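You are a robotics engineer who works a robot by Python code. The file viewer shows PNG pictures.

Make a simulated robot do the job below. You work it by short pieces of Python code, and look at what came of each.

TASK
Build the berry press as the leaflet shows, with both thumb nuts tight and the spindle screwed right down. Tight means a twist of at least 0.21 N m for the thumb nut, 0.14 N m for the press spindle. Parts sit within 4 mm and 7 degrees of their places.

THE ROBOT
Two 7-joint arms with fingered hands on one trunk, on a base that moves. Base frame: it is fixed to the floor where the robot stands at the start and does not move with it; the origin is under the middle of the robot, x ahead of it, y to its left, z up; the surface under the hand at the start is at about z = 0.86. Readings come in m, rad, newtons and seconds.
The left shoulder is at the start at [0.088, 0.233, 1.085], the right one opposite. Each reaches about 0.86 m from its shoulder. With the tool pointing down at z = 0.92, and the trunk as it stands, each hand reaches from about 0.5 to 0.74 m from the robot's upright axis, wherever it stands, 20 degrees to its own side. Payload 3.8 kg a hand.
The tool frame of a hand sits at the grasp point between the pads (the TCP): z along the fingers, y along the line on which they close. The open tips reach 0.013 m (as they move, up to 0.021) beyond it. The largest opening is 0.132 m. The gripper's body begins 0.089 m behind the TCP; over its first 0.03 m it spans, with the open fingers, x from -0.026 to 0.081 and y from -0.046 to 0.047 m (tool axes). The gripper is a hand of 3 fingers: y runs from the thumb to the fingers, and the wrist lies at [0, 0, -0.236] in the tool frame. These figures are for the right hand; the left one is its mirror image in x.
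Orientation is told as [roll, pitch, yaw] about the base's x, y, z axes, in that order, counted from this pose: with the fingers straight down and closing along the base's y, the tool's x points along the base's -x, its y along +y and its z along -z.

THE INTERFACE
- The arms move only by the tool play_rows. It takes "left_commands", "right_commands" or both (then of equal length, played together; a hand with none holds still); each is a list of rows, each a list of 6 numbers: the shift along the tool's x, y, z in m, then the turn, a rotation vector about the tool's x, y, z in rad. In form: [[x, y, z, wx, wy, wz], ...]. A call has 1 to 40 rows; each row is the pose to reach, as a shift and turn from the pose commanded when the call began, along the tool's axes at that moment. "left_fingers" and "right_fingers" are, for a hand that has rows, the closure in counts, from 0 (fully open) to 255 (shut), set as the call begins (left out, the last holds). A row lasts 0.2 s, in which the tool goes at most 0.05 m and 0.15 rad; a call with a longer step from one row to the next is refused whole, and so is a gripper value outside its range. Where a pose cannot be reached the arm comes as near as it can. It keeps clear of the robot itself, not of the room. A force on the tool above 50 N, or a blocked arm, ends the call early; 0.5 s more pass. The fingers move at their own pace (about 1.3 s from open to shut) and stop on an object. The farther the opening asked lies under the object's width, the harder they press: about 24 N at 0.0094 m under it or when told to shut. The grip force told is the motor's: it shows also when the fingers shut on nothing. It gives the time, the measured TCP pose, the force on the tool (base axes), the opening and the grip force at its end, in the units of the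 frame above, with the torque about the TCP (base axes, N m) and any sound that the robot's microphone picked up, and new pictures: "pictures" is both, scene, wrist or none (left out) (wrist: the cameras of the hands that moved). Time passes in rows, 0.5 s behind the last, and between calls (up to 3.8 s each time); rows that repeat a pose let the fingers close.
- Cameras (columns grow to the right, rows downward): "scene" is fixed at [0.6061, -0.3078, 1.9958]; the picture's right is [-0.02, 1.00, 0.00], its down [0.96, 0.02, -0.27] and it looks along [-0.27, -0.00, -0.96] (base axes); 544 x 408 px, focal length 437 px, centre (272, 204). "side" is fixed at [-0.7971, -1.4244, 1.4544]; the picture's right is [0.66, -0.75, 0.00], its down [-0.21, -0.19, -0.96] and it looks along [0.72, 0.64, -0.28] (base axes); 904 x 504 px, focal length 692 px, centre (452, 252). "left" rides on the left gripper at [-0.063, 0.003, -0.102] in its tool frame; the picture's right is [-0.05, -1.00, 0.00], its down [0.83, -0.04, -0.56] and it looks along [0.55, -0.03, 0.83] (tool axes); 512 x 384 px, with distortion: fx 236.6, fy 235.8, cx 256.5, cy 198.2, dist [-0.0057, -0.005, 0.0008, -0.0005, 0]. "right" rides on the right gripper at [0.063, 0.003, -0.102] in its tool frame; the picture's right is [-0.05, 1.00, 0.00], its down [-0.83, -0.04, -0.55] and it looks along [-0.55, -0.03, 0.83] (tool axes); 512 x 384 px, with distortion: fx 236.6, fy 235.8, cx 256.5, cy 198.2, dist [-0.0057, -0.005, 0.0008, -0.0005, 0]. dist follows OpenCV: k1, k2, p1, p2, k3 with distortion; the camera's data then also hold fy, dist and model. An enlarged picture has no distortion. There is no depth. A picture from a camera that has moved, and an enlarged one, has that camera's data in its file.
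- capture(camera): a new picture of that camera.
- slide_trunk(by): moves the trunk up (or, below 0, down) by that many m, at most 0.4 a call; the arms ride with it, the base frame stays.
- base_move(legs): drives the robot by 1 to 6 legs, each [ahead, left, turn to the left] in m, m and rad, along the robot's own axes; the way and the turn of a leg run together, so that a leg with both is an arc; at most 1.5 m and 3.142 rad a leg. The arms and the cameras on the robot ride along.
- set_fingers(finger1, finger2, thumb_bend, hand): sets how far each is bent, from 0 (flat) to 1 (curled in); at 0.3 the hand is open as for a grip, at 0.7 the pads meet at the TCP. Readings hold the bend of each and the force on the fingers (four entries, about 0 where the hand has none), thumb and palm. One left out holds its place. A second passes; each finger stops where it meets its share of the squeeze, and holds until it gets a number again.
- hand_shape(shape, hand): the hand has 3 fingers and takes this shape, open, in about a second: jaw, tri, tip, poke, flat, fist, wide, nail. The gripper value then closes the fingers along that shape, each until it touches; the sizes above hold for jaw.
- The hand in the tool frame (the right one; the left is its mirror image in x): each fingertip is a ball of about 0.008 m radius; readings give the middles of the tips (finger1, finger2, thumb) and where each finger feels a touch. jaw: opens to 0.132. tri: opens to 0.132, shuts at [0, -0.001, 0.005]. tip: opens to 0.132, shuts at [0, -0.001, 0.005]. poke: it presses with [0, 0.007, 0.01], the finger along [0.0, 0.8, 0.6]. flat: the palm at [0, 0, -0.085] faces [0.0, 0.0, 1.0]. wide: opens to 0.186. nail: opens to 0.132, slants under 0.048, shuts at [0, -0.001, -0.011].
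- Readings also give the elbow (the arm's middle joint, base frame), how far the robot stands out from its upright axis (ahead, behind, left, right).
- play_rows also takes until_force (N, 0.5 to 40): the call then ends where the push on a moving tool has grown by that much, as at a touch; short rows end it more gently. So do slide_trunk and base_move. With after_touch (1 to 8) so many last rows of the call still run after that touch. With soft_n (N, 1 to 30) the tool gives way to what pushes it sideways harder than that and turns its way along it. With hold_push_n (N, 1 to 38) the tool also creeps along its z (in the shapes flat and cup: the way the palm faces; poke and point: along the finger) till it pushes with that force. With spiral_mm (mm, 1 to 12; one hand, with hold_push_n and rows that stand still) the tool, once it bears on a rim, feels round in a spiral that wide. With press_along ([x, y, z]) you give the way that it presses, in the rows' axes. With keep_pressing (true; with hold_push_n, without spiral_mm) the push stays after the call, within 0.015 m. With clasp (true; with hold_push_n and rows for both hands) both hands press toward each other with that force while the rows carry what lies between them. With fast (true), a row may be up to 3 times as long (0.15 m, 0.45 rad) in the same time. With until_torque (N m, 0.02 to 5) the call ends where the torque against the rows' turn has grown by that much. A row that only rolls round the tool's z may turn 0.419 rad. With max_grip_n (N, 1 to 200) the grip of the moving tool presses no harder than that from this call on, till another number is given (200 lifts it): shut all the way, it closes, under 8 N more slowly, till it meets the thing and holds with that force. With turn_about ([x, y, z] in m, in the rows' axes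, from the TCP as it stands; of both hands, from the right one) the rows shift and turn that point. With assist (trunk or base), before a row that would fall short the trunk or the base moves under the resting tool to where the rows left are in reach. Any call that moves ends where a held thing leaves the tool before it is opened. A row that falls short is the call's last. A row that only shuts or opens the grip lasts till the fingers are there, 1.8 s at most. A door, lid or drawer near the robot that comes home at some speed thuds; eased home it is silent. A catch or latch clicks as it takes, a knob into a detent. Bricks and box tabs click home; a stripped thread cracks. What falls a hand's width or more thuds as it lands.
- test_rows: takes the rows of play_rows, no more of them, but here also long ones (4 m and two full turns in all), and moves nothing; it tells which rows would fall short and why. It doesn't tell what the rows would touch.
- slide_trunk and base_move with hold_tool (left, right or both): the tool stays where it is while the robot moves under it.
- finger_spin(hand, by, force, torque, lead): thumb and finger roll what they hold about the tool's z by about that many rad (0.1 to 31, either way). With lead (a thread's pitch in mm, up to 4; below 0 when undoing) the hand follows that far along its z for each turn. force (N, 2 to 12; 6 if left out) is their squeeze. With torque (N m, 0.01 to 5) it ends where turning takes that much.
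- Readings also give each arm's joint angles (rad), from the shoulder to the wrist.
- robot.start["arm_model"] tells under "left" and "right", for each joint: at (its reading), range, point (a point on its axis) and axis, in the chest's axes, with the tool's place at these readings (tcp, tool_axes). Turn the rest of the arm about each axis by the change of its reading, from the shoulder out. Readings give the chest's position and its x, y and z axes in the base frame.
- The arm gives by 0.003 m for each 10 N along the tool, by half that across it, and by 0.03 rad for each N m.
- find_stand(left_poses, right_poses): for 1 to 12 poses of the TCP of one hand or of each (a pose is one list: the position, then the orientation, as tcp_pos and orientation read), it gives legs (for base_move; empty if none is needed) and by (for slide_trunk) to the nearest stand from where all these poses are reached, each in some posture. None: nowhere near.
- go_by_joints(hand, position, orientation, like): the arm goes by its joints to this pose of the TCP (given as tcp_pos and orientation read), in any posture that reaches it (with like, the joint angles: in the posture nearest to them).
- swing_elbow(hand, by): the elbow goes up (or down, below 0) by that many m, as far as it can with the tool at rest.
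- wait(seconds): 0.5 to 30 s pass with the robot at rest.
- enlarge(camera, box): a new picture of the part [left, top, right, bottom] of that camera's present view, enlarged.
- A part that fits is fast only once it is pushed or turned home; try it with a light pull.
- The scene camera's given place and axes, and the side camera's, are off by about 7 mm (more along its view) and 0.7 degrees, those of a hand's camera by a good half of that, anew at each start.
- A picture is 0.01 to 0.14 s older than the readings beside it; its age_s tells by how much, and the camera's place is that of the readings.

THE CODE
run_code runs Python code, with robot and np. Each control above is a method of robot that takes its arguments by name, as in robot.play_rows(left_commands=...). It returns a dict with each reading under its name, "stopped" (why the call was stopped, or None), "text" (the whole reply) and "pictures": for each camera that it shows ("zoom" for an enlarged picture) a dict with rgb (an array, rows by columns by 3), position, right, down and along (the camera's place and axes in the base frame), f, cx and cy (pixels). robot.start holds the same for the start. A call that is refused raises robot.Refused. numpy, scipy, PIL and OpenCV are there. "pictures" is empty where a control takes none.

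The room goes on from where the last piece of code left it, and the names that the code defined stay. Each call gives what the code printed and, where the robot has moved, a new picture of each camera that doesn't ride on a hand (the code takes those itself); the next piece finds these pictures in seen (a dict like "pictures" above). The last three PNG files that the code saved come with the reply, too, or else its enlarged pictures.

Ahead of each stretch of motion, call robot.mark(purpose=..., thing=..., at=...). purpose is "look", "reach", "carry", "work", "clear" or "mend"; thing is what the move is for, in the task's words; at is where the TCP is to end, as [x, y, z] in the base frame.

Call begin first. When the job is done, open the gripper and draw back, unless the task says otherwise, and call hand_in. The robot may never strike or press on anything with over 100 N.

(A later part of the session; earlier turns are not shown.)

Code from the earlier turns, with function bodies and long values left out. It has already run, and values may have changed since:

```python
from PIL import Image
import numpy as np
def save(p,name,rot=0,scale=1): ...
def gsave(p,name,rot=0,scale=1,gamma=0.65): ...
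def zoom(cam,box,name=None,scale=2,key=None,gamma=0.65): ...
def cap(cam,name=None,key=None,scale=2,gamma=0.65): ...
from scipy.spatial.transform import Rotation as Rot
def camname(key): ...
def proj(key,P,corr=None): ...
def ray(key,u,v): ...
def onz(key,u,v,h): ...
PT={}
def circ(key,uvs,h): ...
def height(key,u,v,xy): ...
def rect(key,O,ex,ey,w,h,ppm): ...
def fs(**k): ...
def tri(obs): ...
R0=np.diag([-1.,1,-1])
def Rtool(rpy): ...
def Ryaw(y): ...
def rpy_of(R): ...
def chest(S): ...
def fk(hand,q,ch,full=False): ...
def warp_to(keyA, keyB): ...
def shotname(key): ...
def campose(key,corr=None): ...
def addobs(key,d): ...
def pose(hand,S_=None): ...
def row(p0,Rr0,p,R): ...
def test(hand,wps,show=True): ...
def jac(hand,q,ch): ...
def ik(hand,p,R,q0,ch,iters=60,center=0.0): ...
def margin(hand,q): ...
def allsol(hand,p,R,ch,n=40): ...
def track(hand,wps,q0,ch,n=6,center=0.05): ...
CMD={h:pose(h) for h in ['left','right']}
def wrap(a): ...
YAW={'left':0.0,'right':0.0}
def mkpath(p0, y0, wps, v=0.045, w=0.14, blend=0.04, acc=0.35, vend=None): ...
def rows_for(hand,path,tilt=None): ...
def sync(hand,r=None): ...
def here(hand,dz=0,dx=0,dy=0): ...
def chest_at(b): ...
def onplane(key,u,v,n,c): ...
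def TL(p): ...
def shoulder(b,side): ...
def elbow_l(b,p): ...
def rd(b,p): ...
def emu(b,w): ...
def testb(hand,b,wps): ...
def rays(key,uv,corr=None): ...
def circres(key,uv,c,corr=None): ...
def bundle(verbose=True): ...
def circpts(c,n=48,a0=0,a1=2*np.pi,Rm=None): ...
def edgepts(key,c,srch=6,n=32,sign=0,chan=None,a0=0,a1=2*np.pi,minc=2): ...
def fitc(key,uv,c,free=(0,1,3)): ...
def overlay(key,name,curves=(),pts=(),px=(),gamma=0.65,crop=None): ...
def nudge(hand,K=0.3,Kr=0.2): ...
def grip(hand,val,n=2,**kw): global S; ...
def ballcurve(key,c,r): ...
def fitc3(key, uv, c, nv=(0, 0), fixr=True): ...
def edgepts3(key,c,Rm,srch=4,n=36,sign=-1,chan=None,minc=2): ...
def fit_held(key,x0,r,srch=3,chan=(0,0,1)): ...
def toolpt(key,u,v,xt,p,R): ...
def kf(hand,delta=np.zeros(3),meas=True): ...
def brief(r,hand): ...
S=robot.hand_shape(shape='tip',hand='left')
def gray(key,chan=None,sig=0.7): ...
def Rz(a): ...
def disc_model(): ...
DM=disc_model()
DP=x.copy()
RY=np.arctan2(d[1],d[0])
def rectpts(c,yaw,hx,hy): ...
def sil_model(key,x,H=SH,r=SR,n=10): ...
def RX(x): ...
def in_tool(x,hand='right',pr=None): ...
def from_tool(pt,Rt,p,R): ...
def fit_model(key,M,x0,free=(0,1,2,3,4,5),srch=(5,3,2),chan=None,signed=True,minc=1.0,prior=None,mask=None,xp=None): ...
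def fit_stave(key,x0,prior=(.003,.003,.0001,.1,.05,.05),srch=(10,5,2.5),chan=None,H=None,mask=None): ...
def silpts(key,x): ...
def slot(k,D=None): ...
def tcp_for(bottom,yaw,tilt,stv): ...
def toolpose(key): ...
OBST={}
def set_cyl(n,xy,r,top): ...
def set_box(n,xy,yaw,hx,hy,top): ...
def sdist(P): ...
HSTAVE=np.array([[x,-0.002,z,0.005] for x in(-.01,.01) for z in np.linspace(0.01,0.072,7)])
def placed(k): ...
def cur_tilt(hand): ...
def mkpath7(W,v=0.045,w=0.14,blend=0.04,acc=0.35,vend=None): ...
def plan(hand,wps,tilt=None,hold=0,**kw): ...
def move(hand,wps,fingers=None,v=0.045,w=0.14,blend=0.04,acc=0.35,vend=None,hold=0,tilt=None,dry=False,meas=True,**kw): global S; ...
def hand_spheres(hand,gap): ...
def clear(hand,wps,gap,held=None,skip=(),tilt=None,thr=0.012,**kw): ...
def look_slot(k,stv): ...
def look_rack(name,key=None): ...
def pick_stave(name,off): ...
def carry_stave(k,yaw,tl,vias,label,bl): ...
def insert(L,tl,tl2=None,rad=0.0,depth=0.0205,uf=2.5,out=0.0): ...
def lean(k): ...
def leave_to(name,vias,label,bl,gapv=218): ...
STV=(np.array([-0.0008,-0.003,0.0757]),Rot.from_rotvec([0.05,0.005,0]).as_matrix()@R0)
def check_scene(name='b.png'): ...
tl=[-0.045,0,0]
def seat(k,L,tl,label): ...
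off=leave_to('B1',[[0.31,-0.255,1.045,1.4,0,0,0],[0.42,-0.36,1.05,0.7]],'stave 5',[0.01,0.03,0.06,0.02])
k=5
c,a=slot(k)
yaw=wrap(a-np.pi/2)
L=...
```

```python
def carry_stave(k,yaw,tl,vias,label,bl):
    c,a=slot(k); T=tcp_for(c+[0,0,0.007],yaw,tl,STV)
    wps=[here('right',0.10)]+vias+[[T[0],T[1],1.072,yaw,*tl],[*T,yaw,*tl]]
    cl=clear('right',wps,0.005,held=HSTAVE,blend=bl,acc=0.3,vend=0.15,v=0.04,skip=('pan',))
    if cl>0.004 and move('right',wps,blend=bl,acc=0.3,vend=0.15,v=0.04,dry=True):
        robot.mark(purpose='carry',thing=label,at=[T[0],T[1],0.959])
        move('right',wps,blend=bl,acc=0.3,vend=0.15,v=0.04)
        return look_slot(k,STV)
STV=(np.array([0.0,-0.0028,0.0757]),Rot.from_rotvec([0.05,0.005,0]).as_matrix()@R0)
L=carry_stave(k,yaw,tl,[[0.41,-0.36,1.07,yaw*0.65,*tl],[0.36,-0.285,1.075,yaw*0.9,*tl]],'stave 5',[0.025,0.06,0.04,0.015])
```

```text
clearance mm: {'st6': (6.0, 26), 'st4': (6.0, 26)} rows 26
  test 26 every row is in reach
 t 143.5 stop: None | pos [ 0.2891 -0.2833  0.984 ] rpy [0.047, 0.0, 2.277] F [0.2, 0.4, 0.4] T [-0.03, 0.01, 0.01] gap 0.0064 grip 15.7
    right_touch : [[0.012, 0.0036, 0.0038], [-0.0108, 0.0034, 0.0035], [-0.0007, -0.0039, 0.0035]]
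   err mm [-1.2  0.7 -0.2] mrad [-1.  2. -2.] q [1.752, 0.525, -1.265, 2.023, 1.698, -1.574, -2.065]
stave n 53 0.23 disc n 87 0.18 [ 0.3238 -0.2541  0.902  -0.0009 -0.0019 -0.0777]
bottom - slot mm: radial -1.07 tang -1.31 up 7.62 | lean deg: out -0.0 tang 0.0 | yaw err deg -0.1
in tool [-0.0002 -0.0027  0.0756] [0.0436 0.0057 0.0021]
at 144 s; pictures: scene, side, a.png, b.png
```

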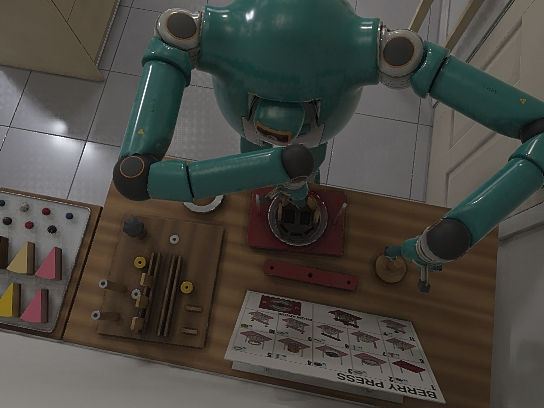

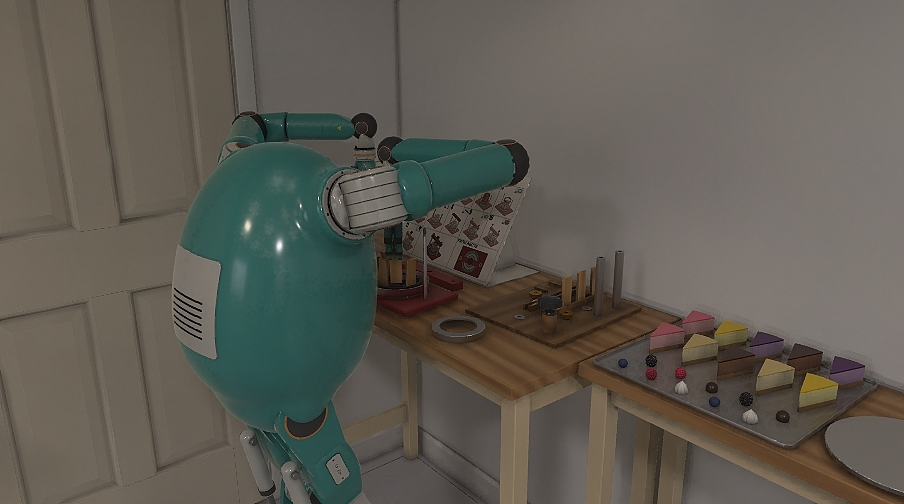

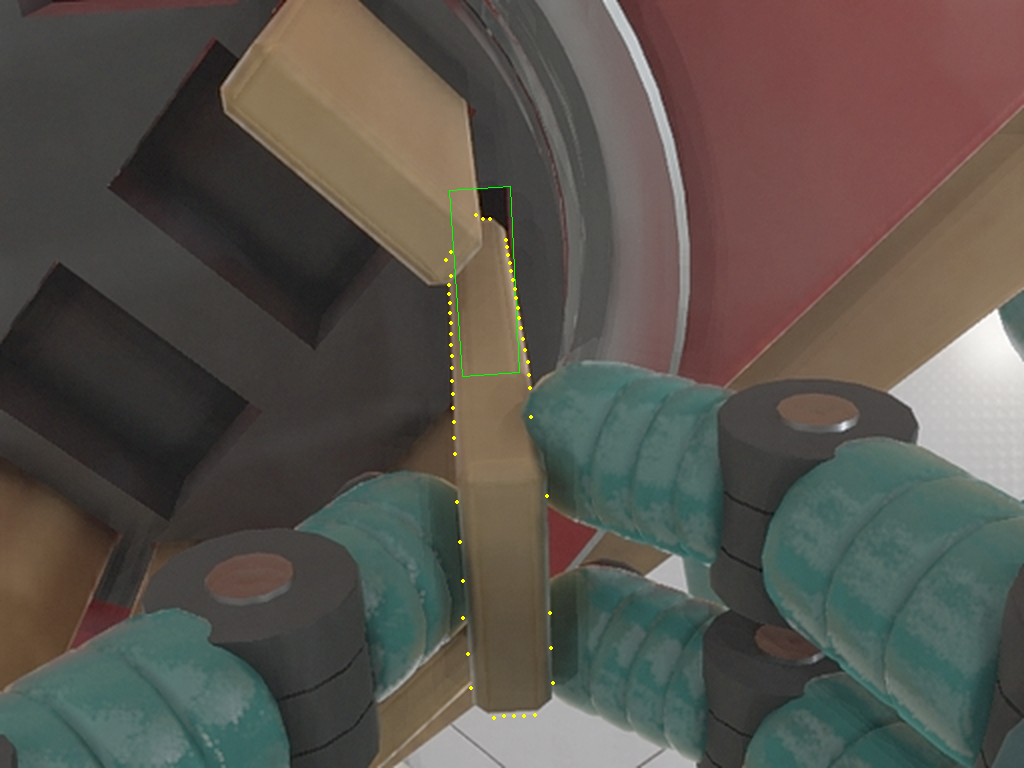

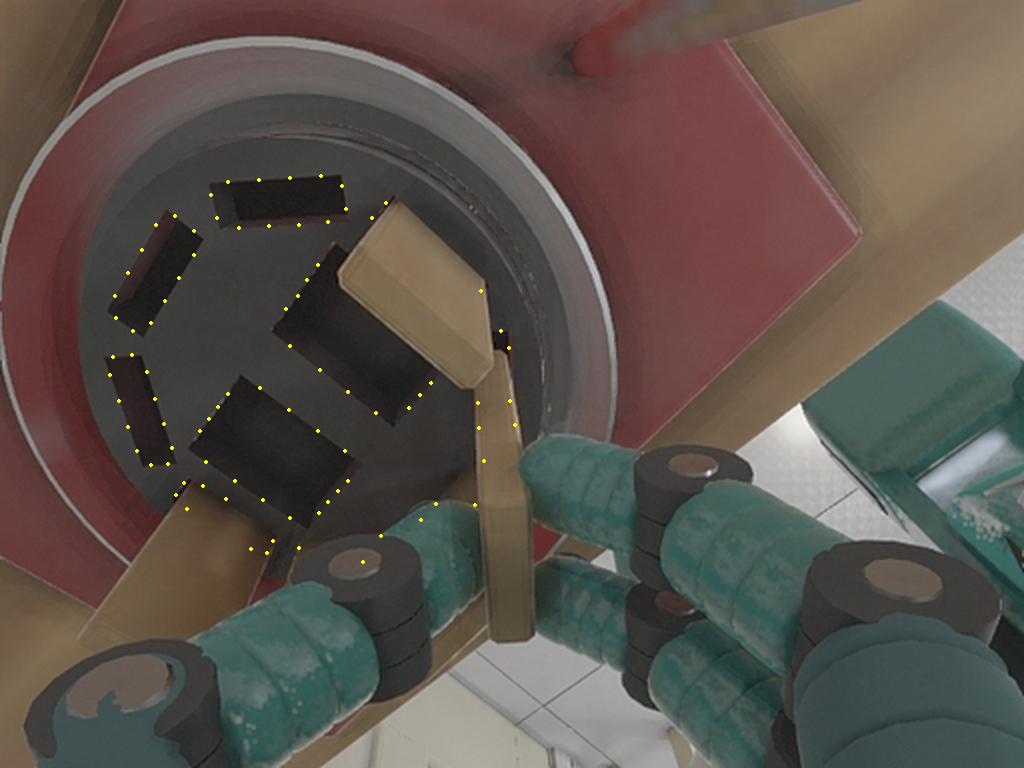

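```python
print(L if not isinstance(L,dict) else {k:(np.round(v,4) if isinstance(v,(np.ndarray,float)) else v) for k,v in L.items()})
seat(5,L,tl,'stave 5')
print(S['text'][:1500] if 'text' in S else S.keys())
```

```text
{'d': array([-0.    ,  0.0017,  0.0076]), 'er': array([-0.7599, -0.6501,  0.    ]), 'et': array([ 0.6501, -0.7599,  0.    ]), 'dy': np.float64(-0.0011), 'up': array([ 0.0005, -0.0005,  1.    ]), 'stv': (array([-0.0002, -0.0027,  0.0756]), array([[-1.    , -0.002 , -0.0057],
       [-0.0022,  0.999 ,  0.0436],
       [ 0.0056,  0.0436, -0.999 ]])), 'D': array([ 0.3238, -0.2541,  0.902 , -0.0009, -0.0019, -0.0777])}
  clearance mm: {'pRt': (6.4, 7)} rows 7
 t 145.6 stop: stopped in row 7 (right hand): the force on the tool changed by as much as was asked; the commanded pose now lies on the row's line, as far along as the tool got | pos [ 0.2896 -0.2845  0.9596] rpy [0.047, 0.0, 2.277] F [0.1, 0.0, 1.1] T [0.0, -0.02, 0.01] gap 0.0064 grip 16.6
    right_touch : [[0.0121, 0.0043, 0.0036], [-0.0108, 0.0036, 0.0047], [-0.0003, -0.0041, 0.0033]]
   bottom z 0.8839 [6.9, 6.9, 0.0, 0.0, 13.7, 0.0]
 t 146.8 stop: None | pos [ 0.2896 -0.2846  0.9593] rpy [0.047, 0.0, 2.277] F [-0.16, 0.05, 0.48] T [0.02, 0.0, 0.03] gap 0.0197 grip 0.0
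   tips [[0.0125, 0.0165, 0.0051], [-0.0127, 0.0164, 0.0052], [0.0005, -0.0181, 0.0044]] ff [0.0, 0.1, 0.0, 0.0, 0.0, 0.0] bend [0.65, 0.65, 0.64]
time: 146.8
left_tcp_pos: [0.4479, -0.0084, 1.0108]
left_orientation: [-0.001, 0.0, -0.167]
left_force: [0.1, 0.3, -0.4]
left_mean force: [0.01, -0.16, 0.08]
left_ft_torque: [0.01, 0.0, 0.03]
left_finger_gap: 0.0495
left_gripper_force: 0.1
left_shape: tip
left_bend: [0.55, 0.55, 0.55]
left_finger forces: [0.0, 0.0, 0.1, 0.0, 0.0, 0.0]
left_fingertips: [[-0.0117, 0.0311, 0.0057], [0.0126, 0.0328, 0.005], [-0.0003, -0.0341, 0.0042]]
left_joint angles: [1.456, 1.438, -1.141, 1.911, -1.403, 1.571, -0.85]
left_elbow: [0.2379, 0.2049, 1.2422]
right_tcp_pos: [0.2896, -0.2846, 0.9593]
right_orientation: [0.047, 0.0, 2.277]
right_force: [-0.2, -0.2, -0.6]
right_mean force: [-0.16, 0.05, 0.48]
right_ft_torque: [0.02, 0.0, 0.03]
right_finger_gap: 0.0197
right_gripper_force: 0.0
right_shape: jaw
right_bend: [0.65, 0.65, 0.64]
right_finger forces: [0.0, 0.1, 0.0, 0.0, 0.0, 0.0]
right_fingertips: [[0.0125, 0.0165, 0.0051], [-0.0127, 0.0164, 0.0052], [0.0005, -0.0181, 0.0044]]
right_joint angles: [1.71, 0.517, -1.306, 2.028, 1.637, -1.548, -2.065]
right_elbow: [0.3342, -0.5772, 1.2076]
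right joints allow a turn about the tool's z of: [5.061, -0.873]
trunk travel left (down, up): [-0.475, 0.006]
robot x, y, heading: [-0.0023, -0.2896, -0.077]
stands out: [0.514, 0.28, 0.58, 0.325]
chest position: [-0.0121, -0.2876, 1.1782]
chest axes: [[0.9853, -0.0743, -0.1537], [0.0752, 0.9972, 0.0], [0.1532, -0.0116, 0.9881]]
stops so far: 1
at 147 s; pictures: scene, side
```

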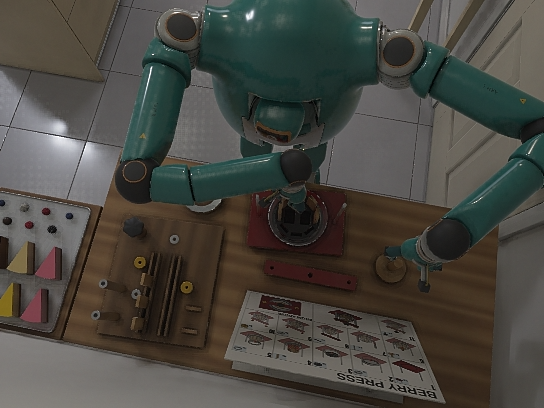

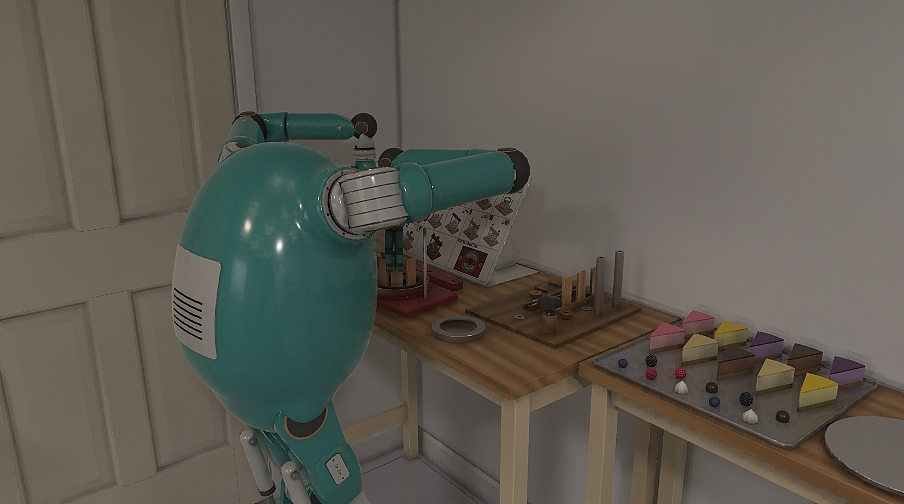

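```python
off=leave_to('B2',[[0.305,-0.265,1.05,2.1,0,0,0],[0.42,-0.36,1.06,1.1]],'stave 6',[0.01,0.03,0.06,0.02])
check_scene('t1.png')
```

```text
clearance mm: {'pRt': (8.8, 1), 'B2': (11.8, 22), 'st5': (4.1, 1)} rows 22
  test 22 every row is in reach
 t 151.7 stop: None | pos [ 0.4954 -0.6282  0.9701] rpy [-0.001, 0.002, -0.111] F [-0.2, -0.1, -0.6] T [0.02, -0.02, -0.02] gap 0.0204 grip 0.1
   err mm [-0.1  0.3  2.1] mrad [-1.  2.  5.] q [1.567, 1.183, -1.368, 1.497, 1.709, -1.477, -0.892]
rack B2 n 62 0.19 offset mm [  1.2   1.6 -21.3]
disc [ 0.3249 -0.2545  0.9015  0.      0.     -0.0755] 105 0.31
at 152 s; pictures: scene, side, a.png, c.png, t1.png
```

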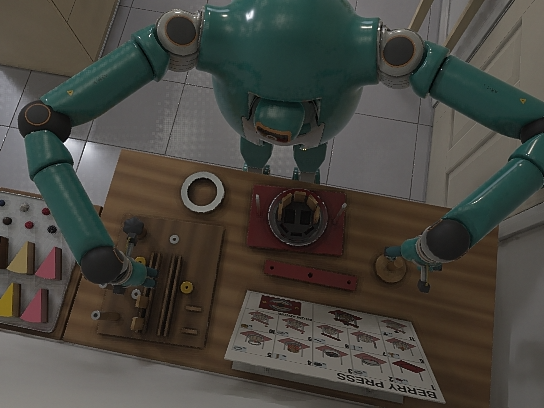

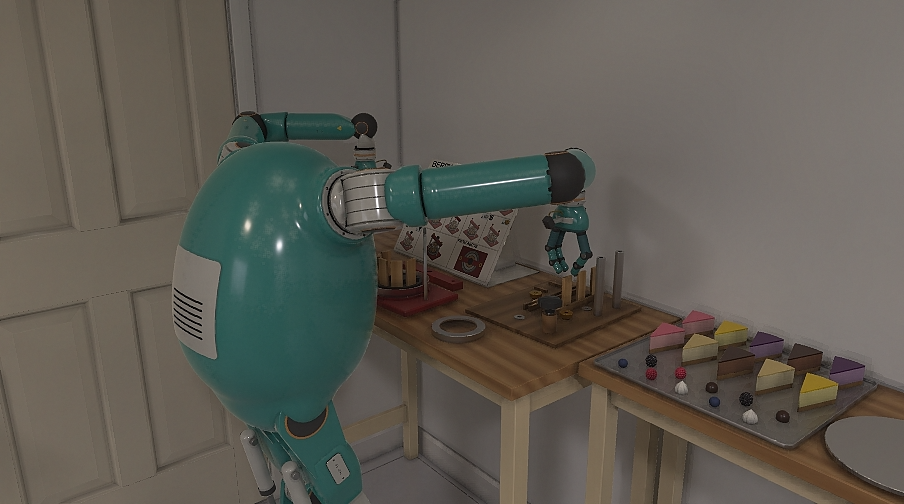

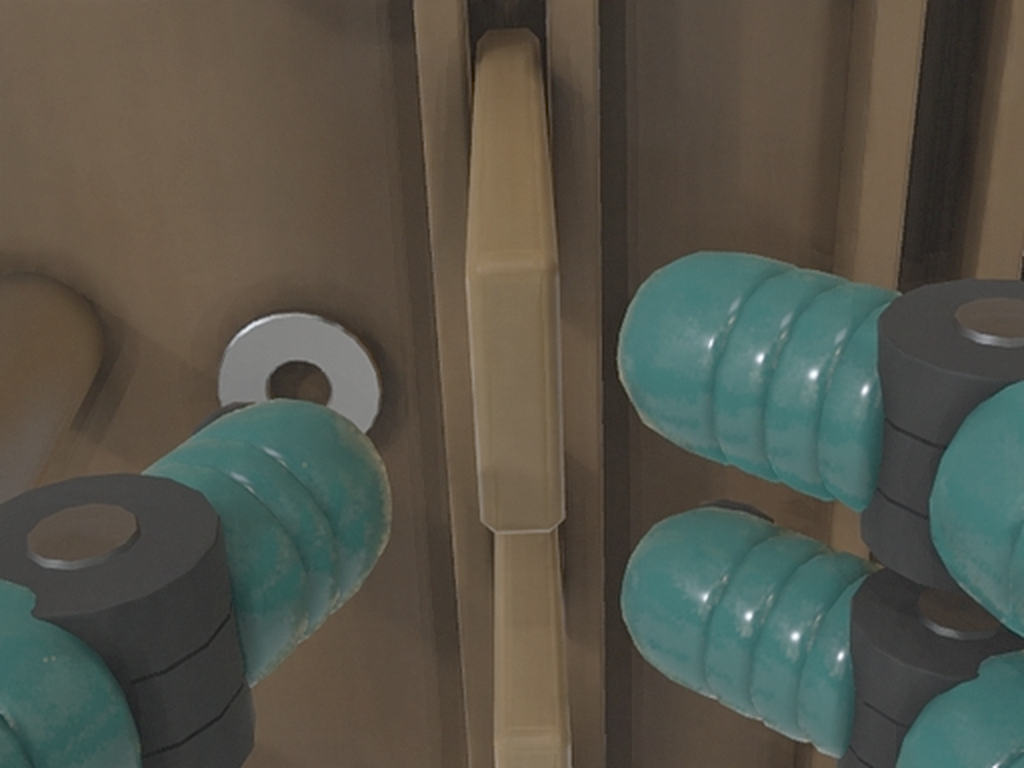

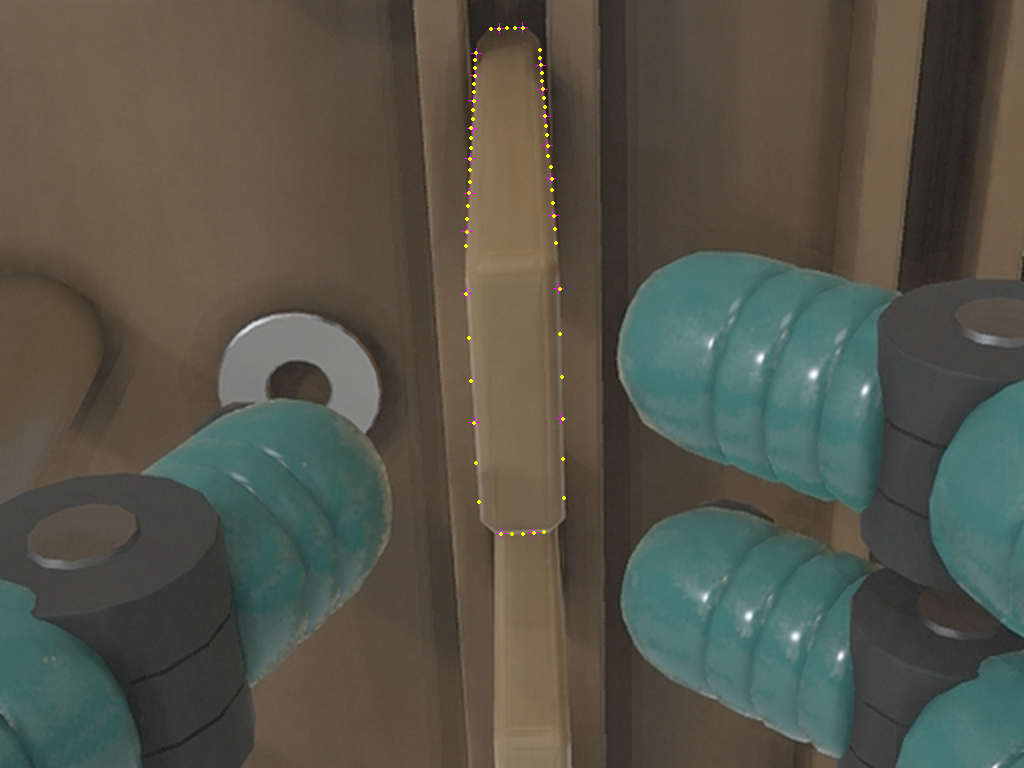

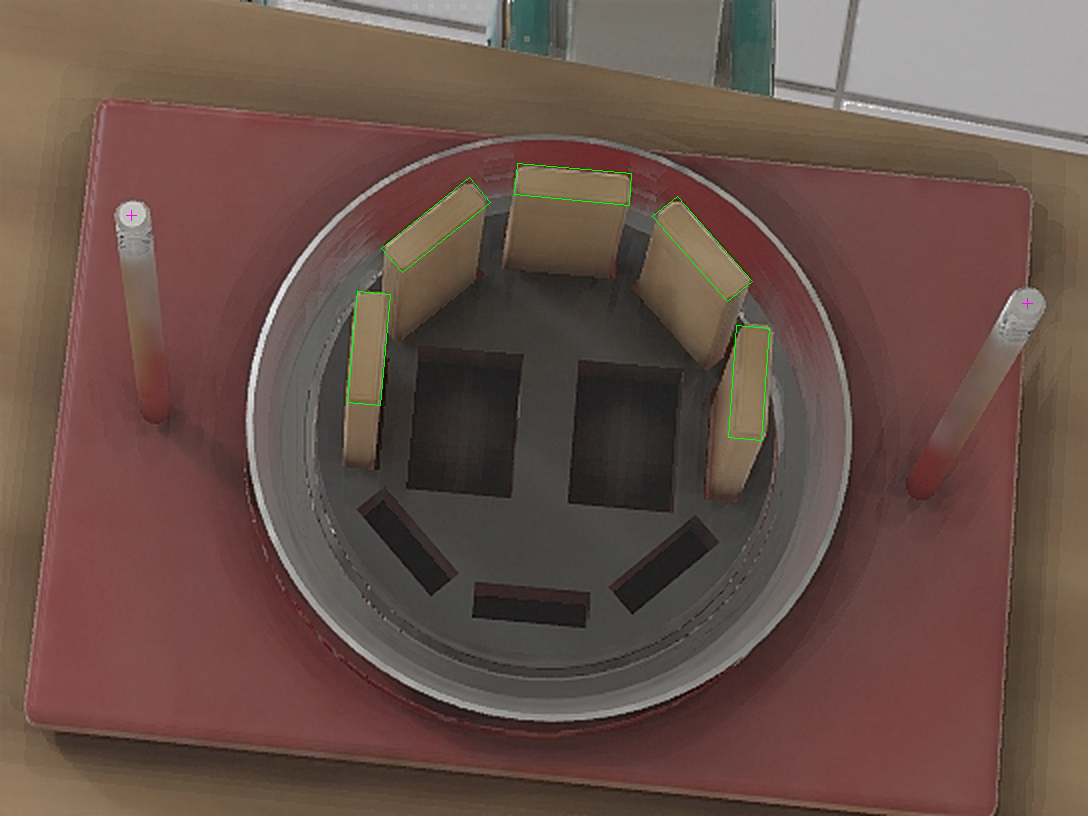

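```python
pick_stave('B2',off+Rz(RY)@[-0.0004,0,0])
k=7;c,a=slot(k);yaw=wrap(a-np.pi/2); print(yaw,tl)
L=carry_stave(k,yaw,tl,[[0.43,-0.38,1.07,yaw*0.65,*tl],[0.375,-0.30,1.075,yaw*0.92,*tl]],'stave 6',[0.025,0.06,0.04,0.015])
```

```text
t 152.7 stop: None | pos [ 0.4961 -0.6276  0.942 ] rpy [-0.001, 0.002, -0.111] F [-0.6, 0.7, -0.1] T [0.01, -0.01, 0.0] gap 0.0204 grip 0.0
   err mm [-0.2 -0.9 -1.2] mrad [-1.  2.  5.] q [1.524, 1.164, -1.375, 1.494, 1.681, -1.433, -0.887]
 t 154.0 stop: None | pos [ 0.4962 -0.6273  0.9423] rpy [-0.001, 0.002, -0.111] F [0.04, 0.2, 0.03] T [-0.01, 0.02, 0.06] gap 0.0063 grip 16.2
    right_touch : [[0.0123, 0.0041, 0.0034], [-0.011, 0.0034, 0.0049], [-0.0007, -0.0043, 0.0024]]
   tips [[0.0129, 0.0101, 0.0031], [-0.0117, 0.0093, 0.0046], [0.0002, -0.0102, 0.0032]] ff [6.0, 7.4, 0.0, 0.0, 13.0, 0.0] bend [0.69, 0.7, 0.68]
-2.4334714806853706 [-0.045, 0, 0]
  clearance mm: {'st6': (6.0, 25)} rows 25
  test 25 every row is in reach
 t 159.5 stop: None | pos [ 0.3529 -0.29    0.983 ] rpy [0.048, 0.0, -2.434] F [0.9, 0.8, -0.4] T [-0.02, 0.0, -0.01] gap 0.0063 grip 16.0
    right_touch : [[0.0118, 0.004, 0.0037], [-0.0102, 0.003, 0.0042], [0.0002, -0.0028, 0.0031]]
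   err mm [-1.4 -1.  -1.2] mrad [-2. -2. -1.] q [2.007, 0.583, -1.571, 1.88, 1.805, -1.306, 2.443]
stave n 56 0.29 disc n 90 0.22 [ 0.3244 -0.2561  0.9015 -0.0003  0.0031 -0.0831]
bottom - slot mm: radial -0.04 tang 0.74 up 5.33 | lean deg: out -0.8 tang -1.3 | yaw err deg -1.5
in tool [ 0.0006 -0.0019  0.0757] [0.0335 0.0277 0.0315]
at 159 s; pictures: scene, side, a.png, b.png
```

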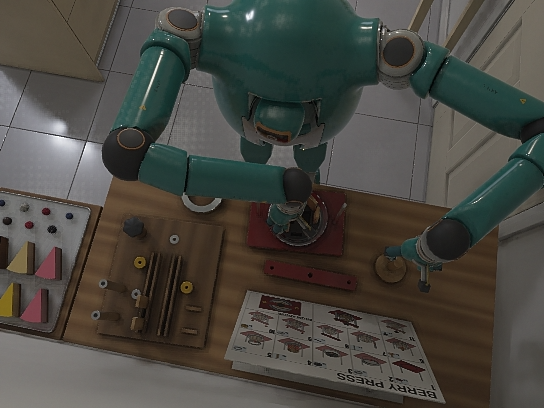

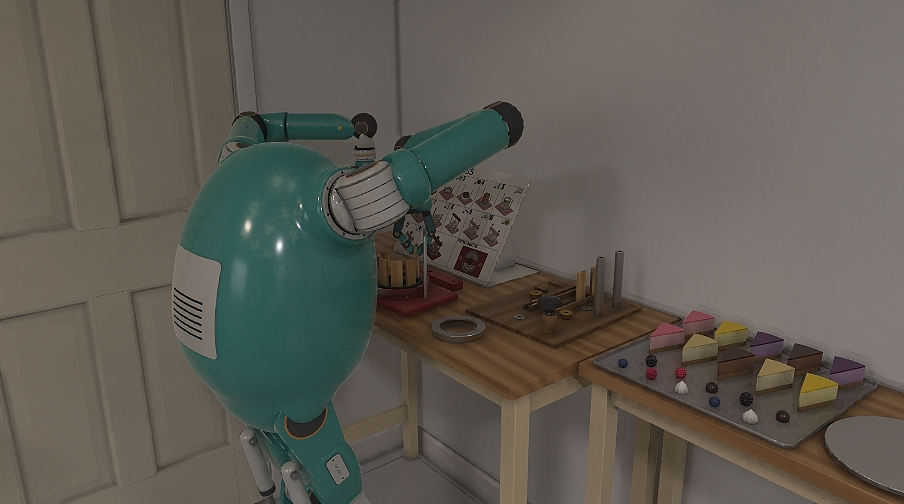

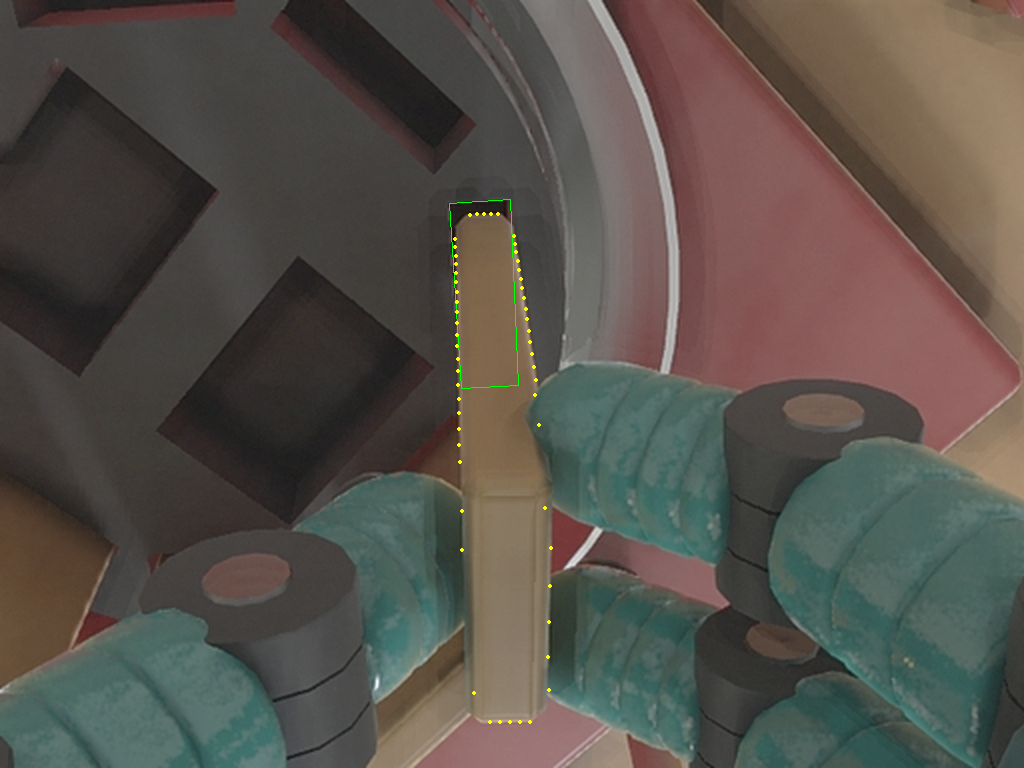

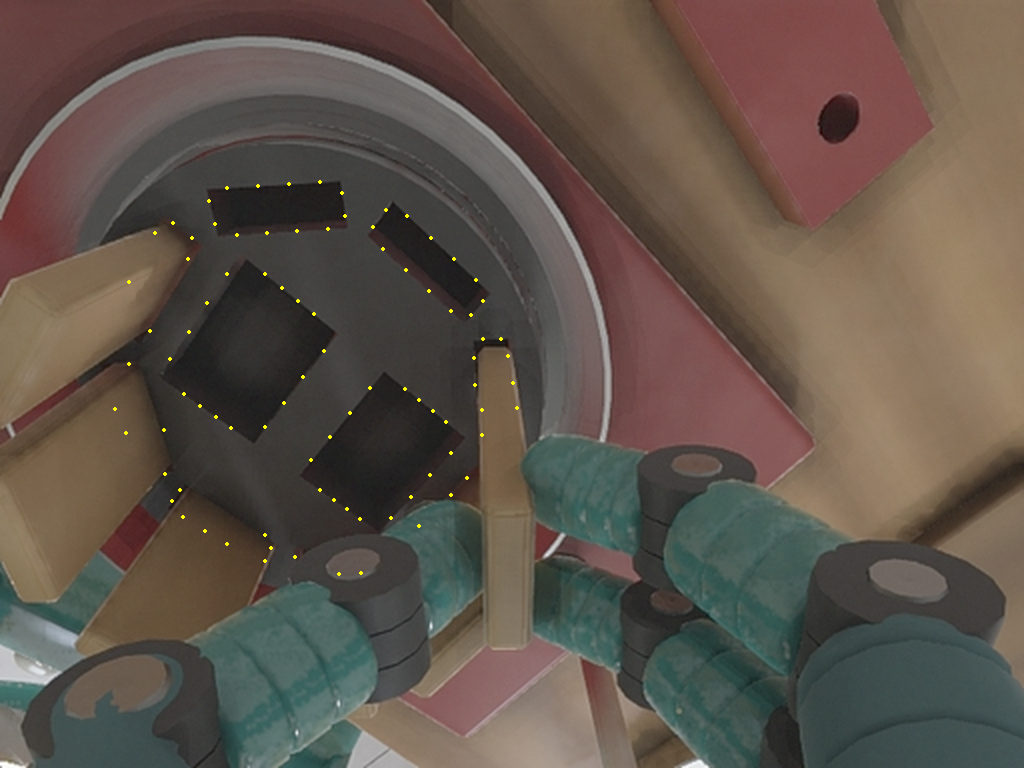

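```python
seat(7,L,tl,'stave 6')
off=leave_to('B3',[[0.362,-0.29,1.05,-2.3,0,0,0],[0.46,-0.39,1.06,-1.3]],'stave 7',[0.01,0.03,0.06,0.02])
check_scene('t1.png')
```

```text
clearance mm: {} rows 6
 t 161.0 stop: None | pos [ 0.3534 -0.2896  0.9576] rpy [0.048, 0.001, -2.427] F [0.6, 0.2, 0.9] T [-0.02, -0.02, -0.02] gap 0.0064 grip 16.3
    right_touch : [[0.0123, 0.0041, 0.0041], [-0.0113, 0.0027, 0.0047], [0.0, -0.0042, 0.0029]]
   err mm [-0.8  0.7 -0.3] mrad [-2. -3. -4.] q [1.967, 0.562, -1.599, 1.881, 1.752, -1.274, 2.452]
   bottom z 0.8819 [6.6, 7.6, 0.1, 0.1, 14.1, 0.0]
 t 162.2 stop: None | pos [ 0.3534 -0.2899  0.9556] rpy [0.048, -0.001, -2.427] F [0.16, -0.29, 1.55] T [0.0, -0.05, -0.01] gap 0.0194 grip 0.1
   tips [[0.0118, 0.017, 0.0047], [-0.0125, 0.0167, 0.0048], [-0.0005, -0.0181, 0.0034]] ff [0.1, 0.1, 0.0, 0.1, 0.1, 0.1] bend [0.65, 0.64, 0.64]
  clearance mm: {'B3': (11.8, 22), 'st7': (4.3, 1)} rows 22
  test 22 every row is in reach
 t 167.1 stop: None | pos [ 0.5477 -0.6349  0.9687] rpy [-0.007, 0.0, -0.117] F [-0.5, -0.5, -0.3] T [-0.04, -0.01, -0.01] gap 0.0184 grip 0.1
   err mm [ 0.4 -0.4  0.7] mrad [-7.  1. -1.] q [1.595, 1.033, -1.374, 1.201, 1.698, -1.504, -1.028]
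rack B3 n 62 0.19 offset mm [  0.8   0.8 -20.2]
disc [ 0.3249 -0.2545  0.9015  0.      0.     -0.0758] 91 0.35
at 167 s; pictures: scene, side, a.png, c.png, t1.png
```

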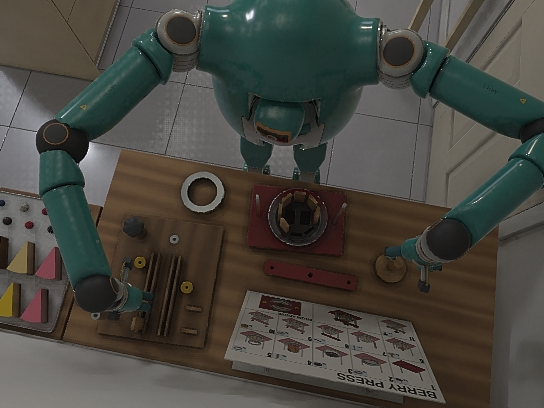

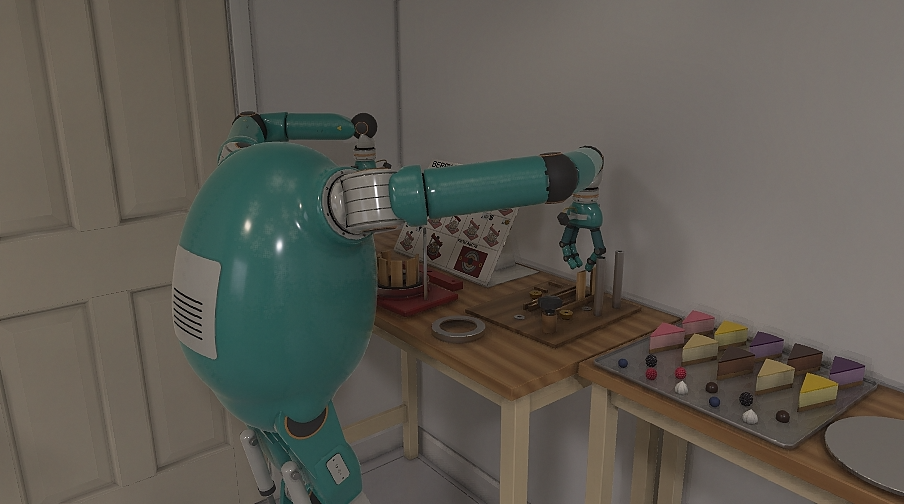

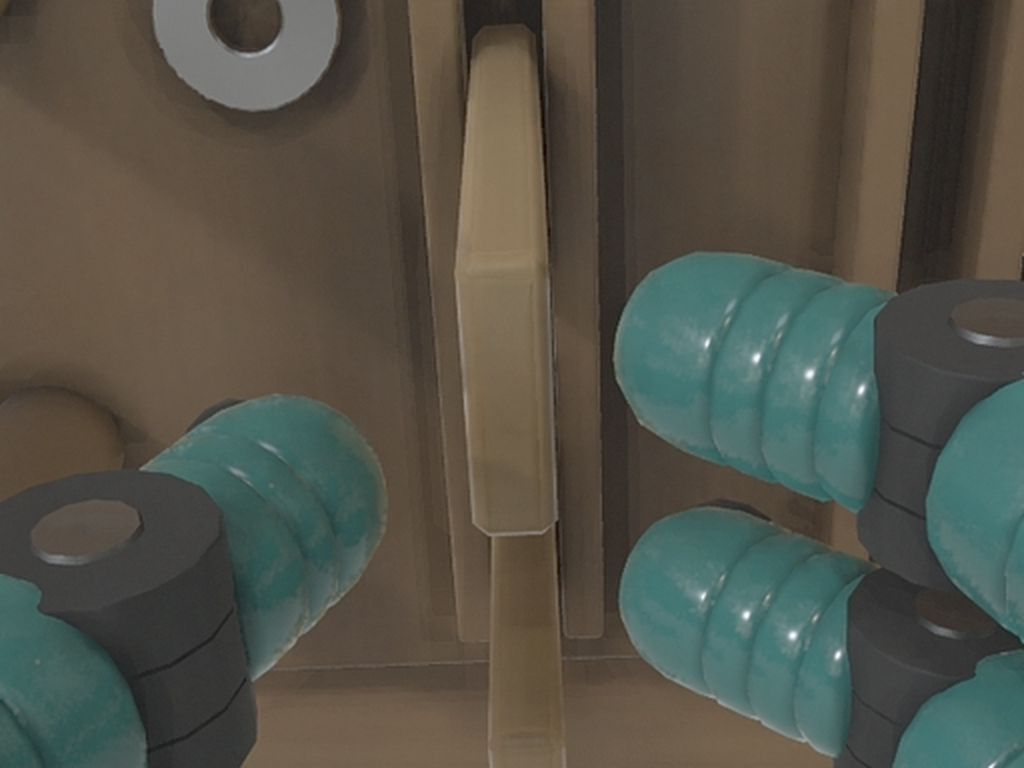

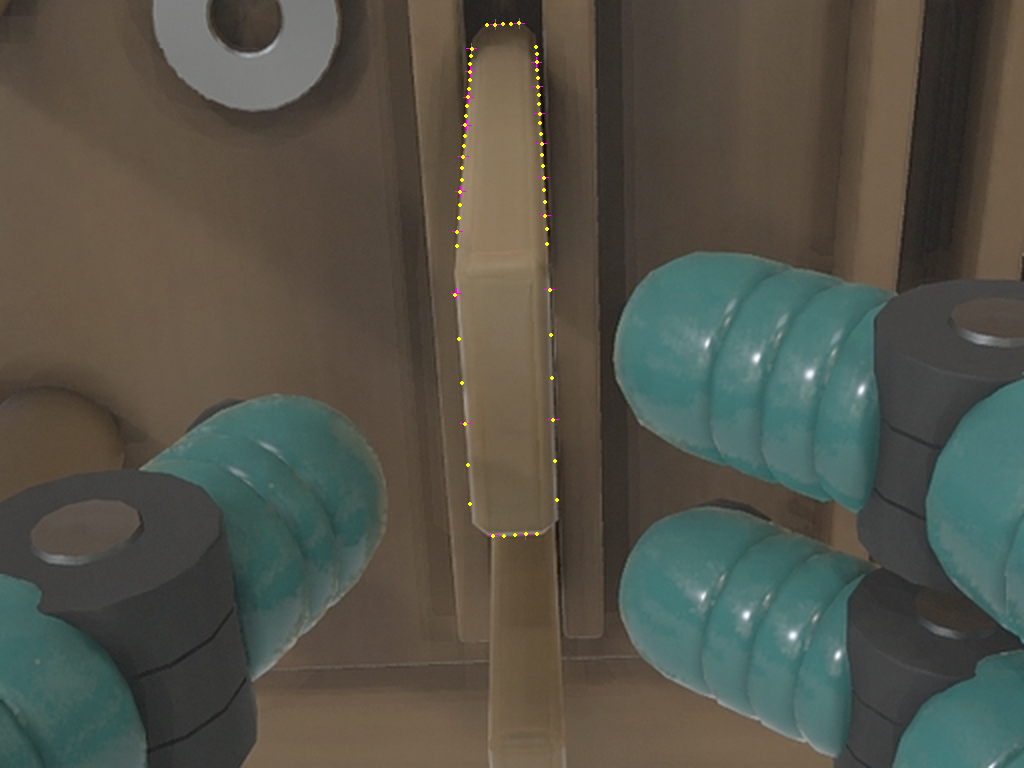

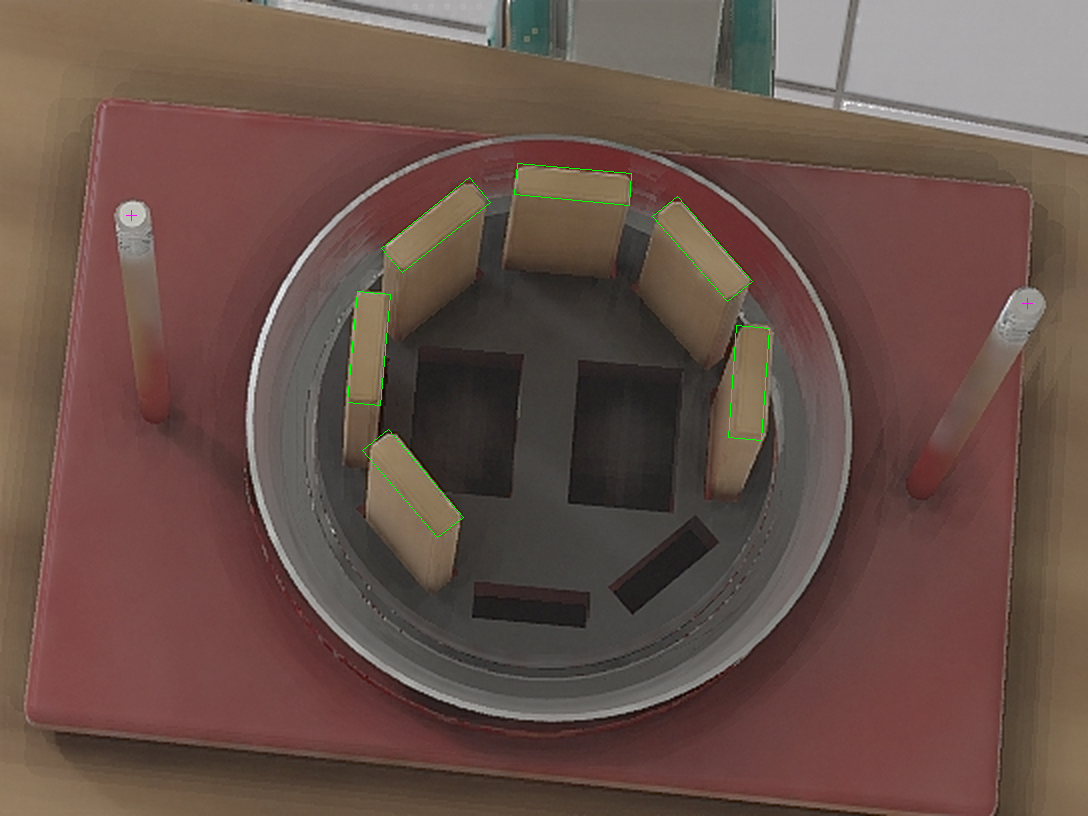

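```python
clear('right',[[*(CMD['right'][0][:2]+off[:2]),0.9432,RY]],0.019,v=0.02)
pick_stave('B3',off+Rz(RY)@[-0.0004,0,0])
k=0;c,a=slot(k);yaw=wrap(a-np.pi/2); print(yaw,tl)
L=carry_stave(k,yaw,tl,[[0.46,-0.40,1.07,yaw*0.65,*tl],[0.395,-0.29,1.075,yaw*0.92,*tl]],'stave 7',[0.025,0.06,0.04,0.015])
```

```text
clearance mm: {'B3': (3.7, 3)} rows 3
 t 168.1 stop: None | pos [ 0.5487 -0.6334  0.9427] rpy [-0.007, 0.0, -0.118] F [-0.7, -0.8, 0.2] T [0.01, 0.02, 0.0] gap 0.0184 grip 0.1
   err mm [ 1.   0.3 -0.5] mrad [-7.  1. -2.] q [1.553, 1.014, -1.375, 1.197, 1.677, -1.463, -1.025]
 t 169.4 stop: None | pos [ 0.5488 -0.6331  0.9427] rpy [-0.007, 0.0, -0.117] F [0.04, -0.05, 0.23] T [-0.04, 0.0, 0.02] gap 0.0036 grip 15.7
    right_touch : [[0.0126, 0.005, 0.0054], [-0.0109, 0.0054, 0.005], [0.0001, -0.0031, 0.0043]]
   tips [[0.0121, 0.0116, 0.0051], [-0.0116, 0.0097, 0.0049], [-0.0003, -0.0091, 0.0043]] ff [7.4, 7.3, 0.0, 0.0, 14.5, 0.0] bend [0.69, 0.69, 0.69]
-1.648073317287922 [-0.045, 0, 0]
  clearance mm: {'st7': (6.0, 20)} rows 20
  test 20 every row is in reach
 t 173.9 stop: None | pos [ 0.3705 -0.2574  0.9842] rpy [0.041, -0.002, -1.65] F [0.7, -0.4, 0.5] T [-0.03, 0.01, -0.03] gap 0.0037 grip 16.6
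    right_touch : [[0.0121, 0.0048, 0.0044], [-0.0109, 0.0043, 0.0048], [0.0001, -0.0021, 0.0035]]
   err mm [ 0.4  0.6 -0. ] mrad [-2.  4. -2.] q [1.955, 0.504, -1.501, 1.768, 1.761, -1.346, 1.641]
stave n 59 0.28 disc n 77 0.23 [ 0.3259 -0.2561  0.9032  0.0001 -0.0002 -0.0771]
bottom - slot mm: radial -0.53 tang 2.16 up 6.48 | lean deg: out 0.5 tang -1.2 | yaw err deg 1.1
in tool [ 0.0006 -0.0021  0.0757] [ 0.0519  0.0256 -0.0185]
at 174 s; pictures: scene, side, a.png, b.png
```

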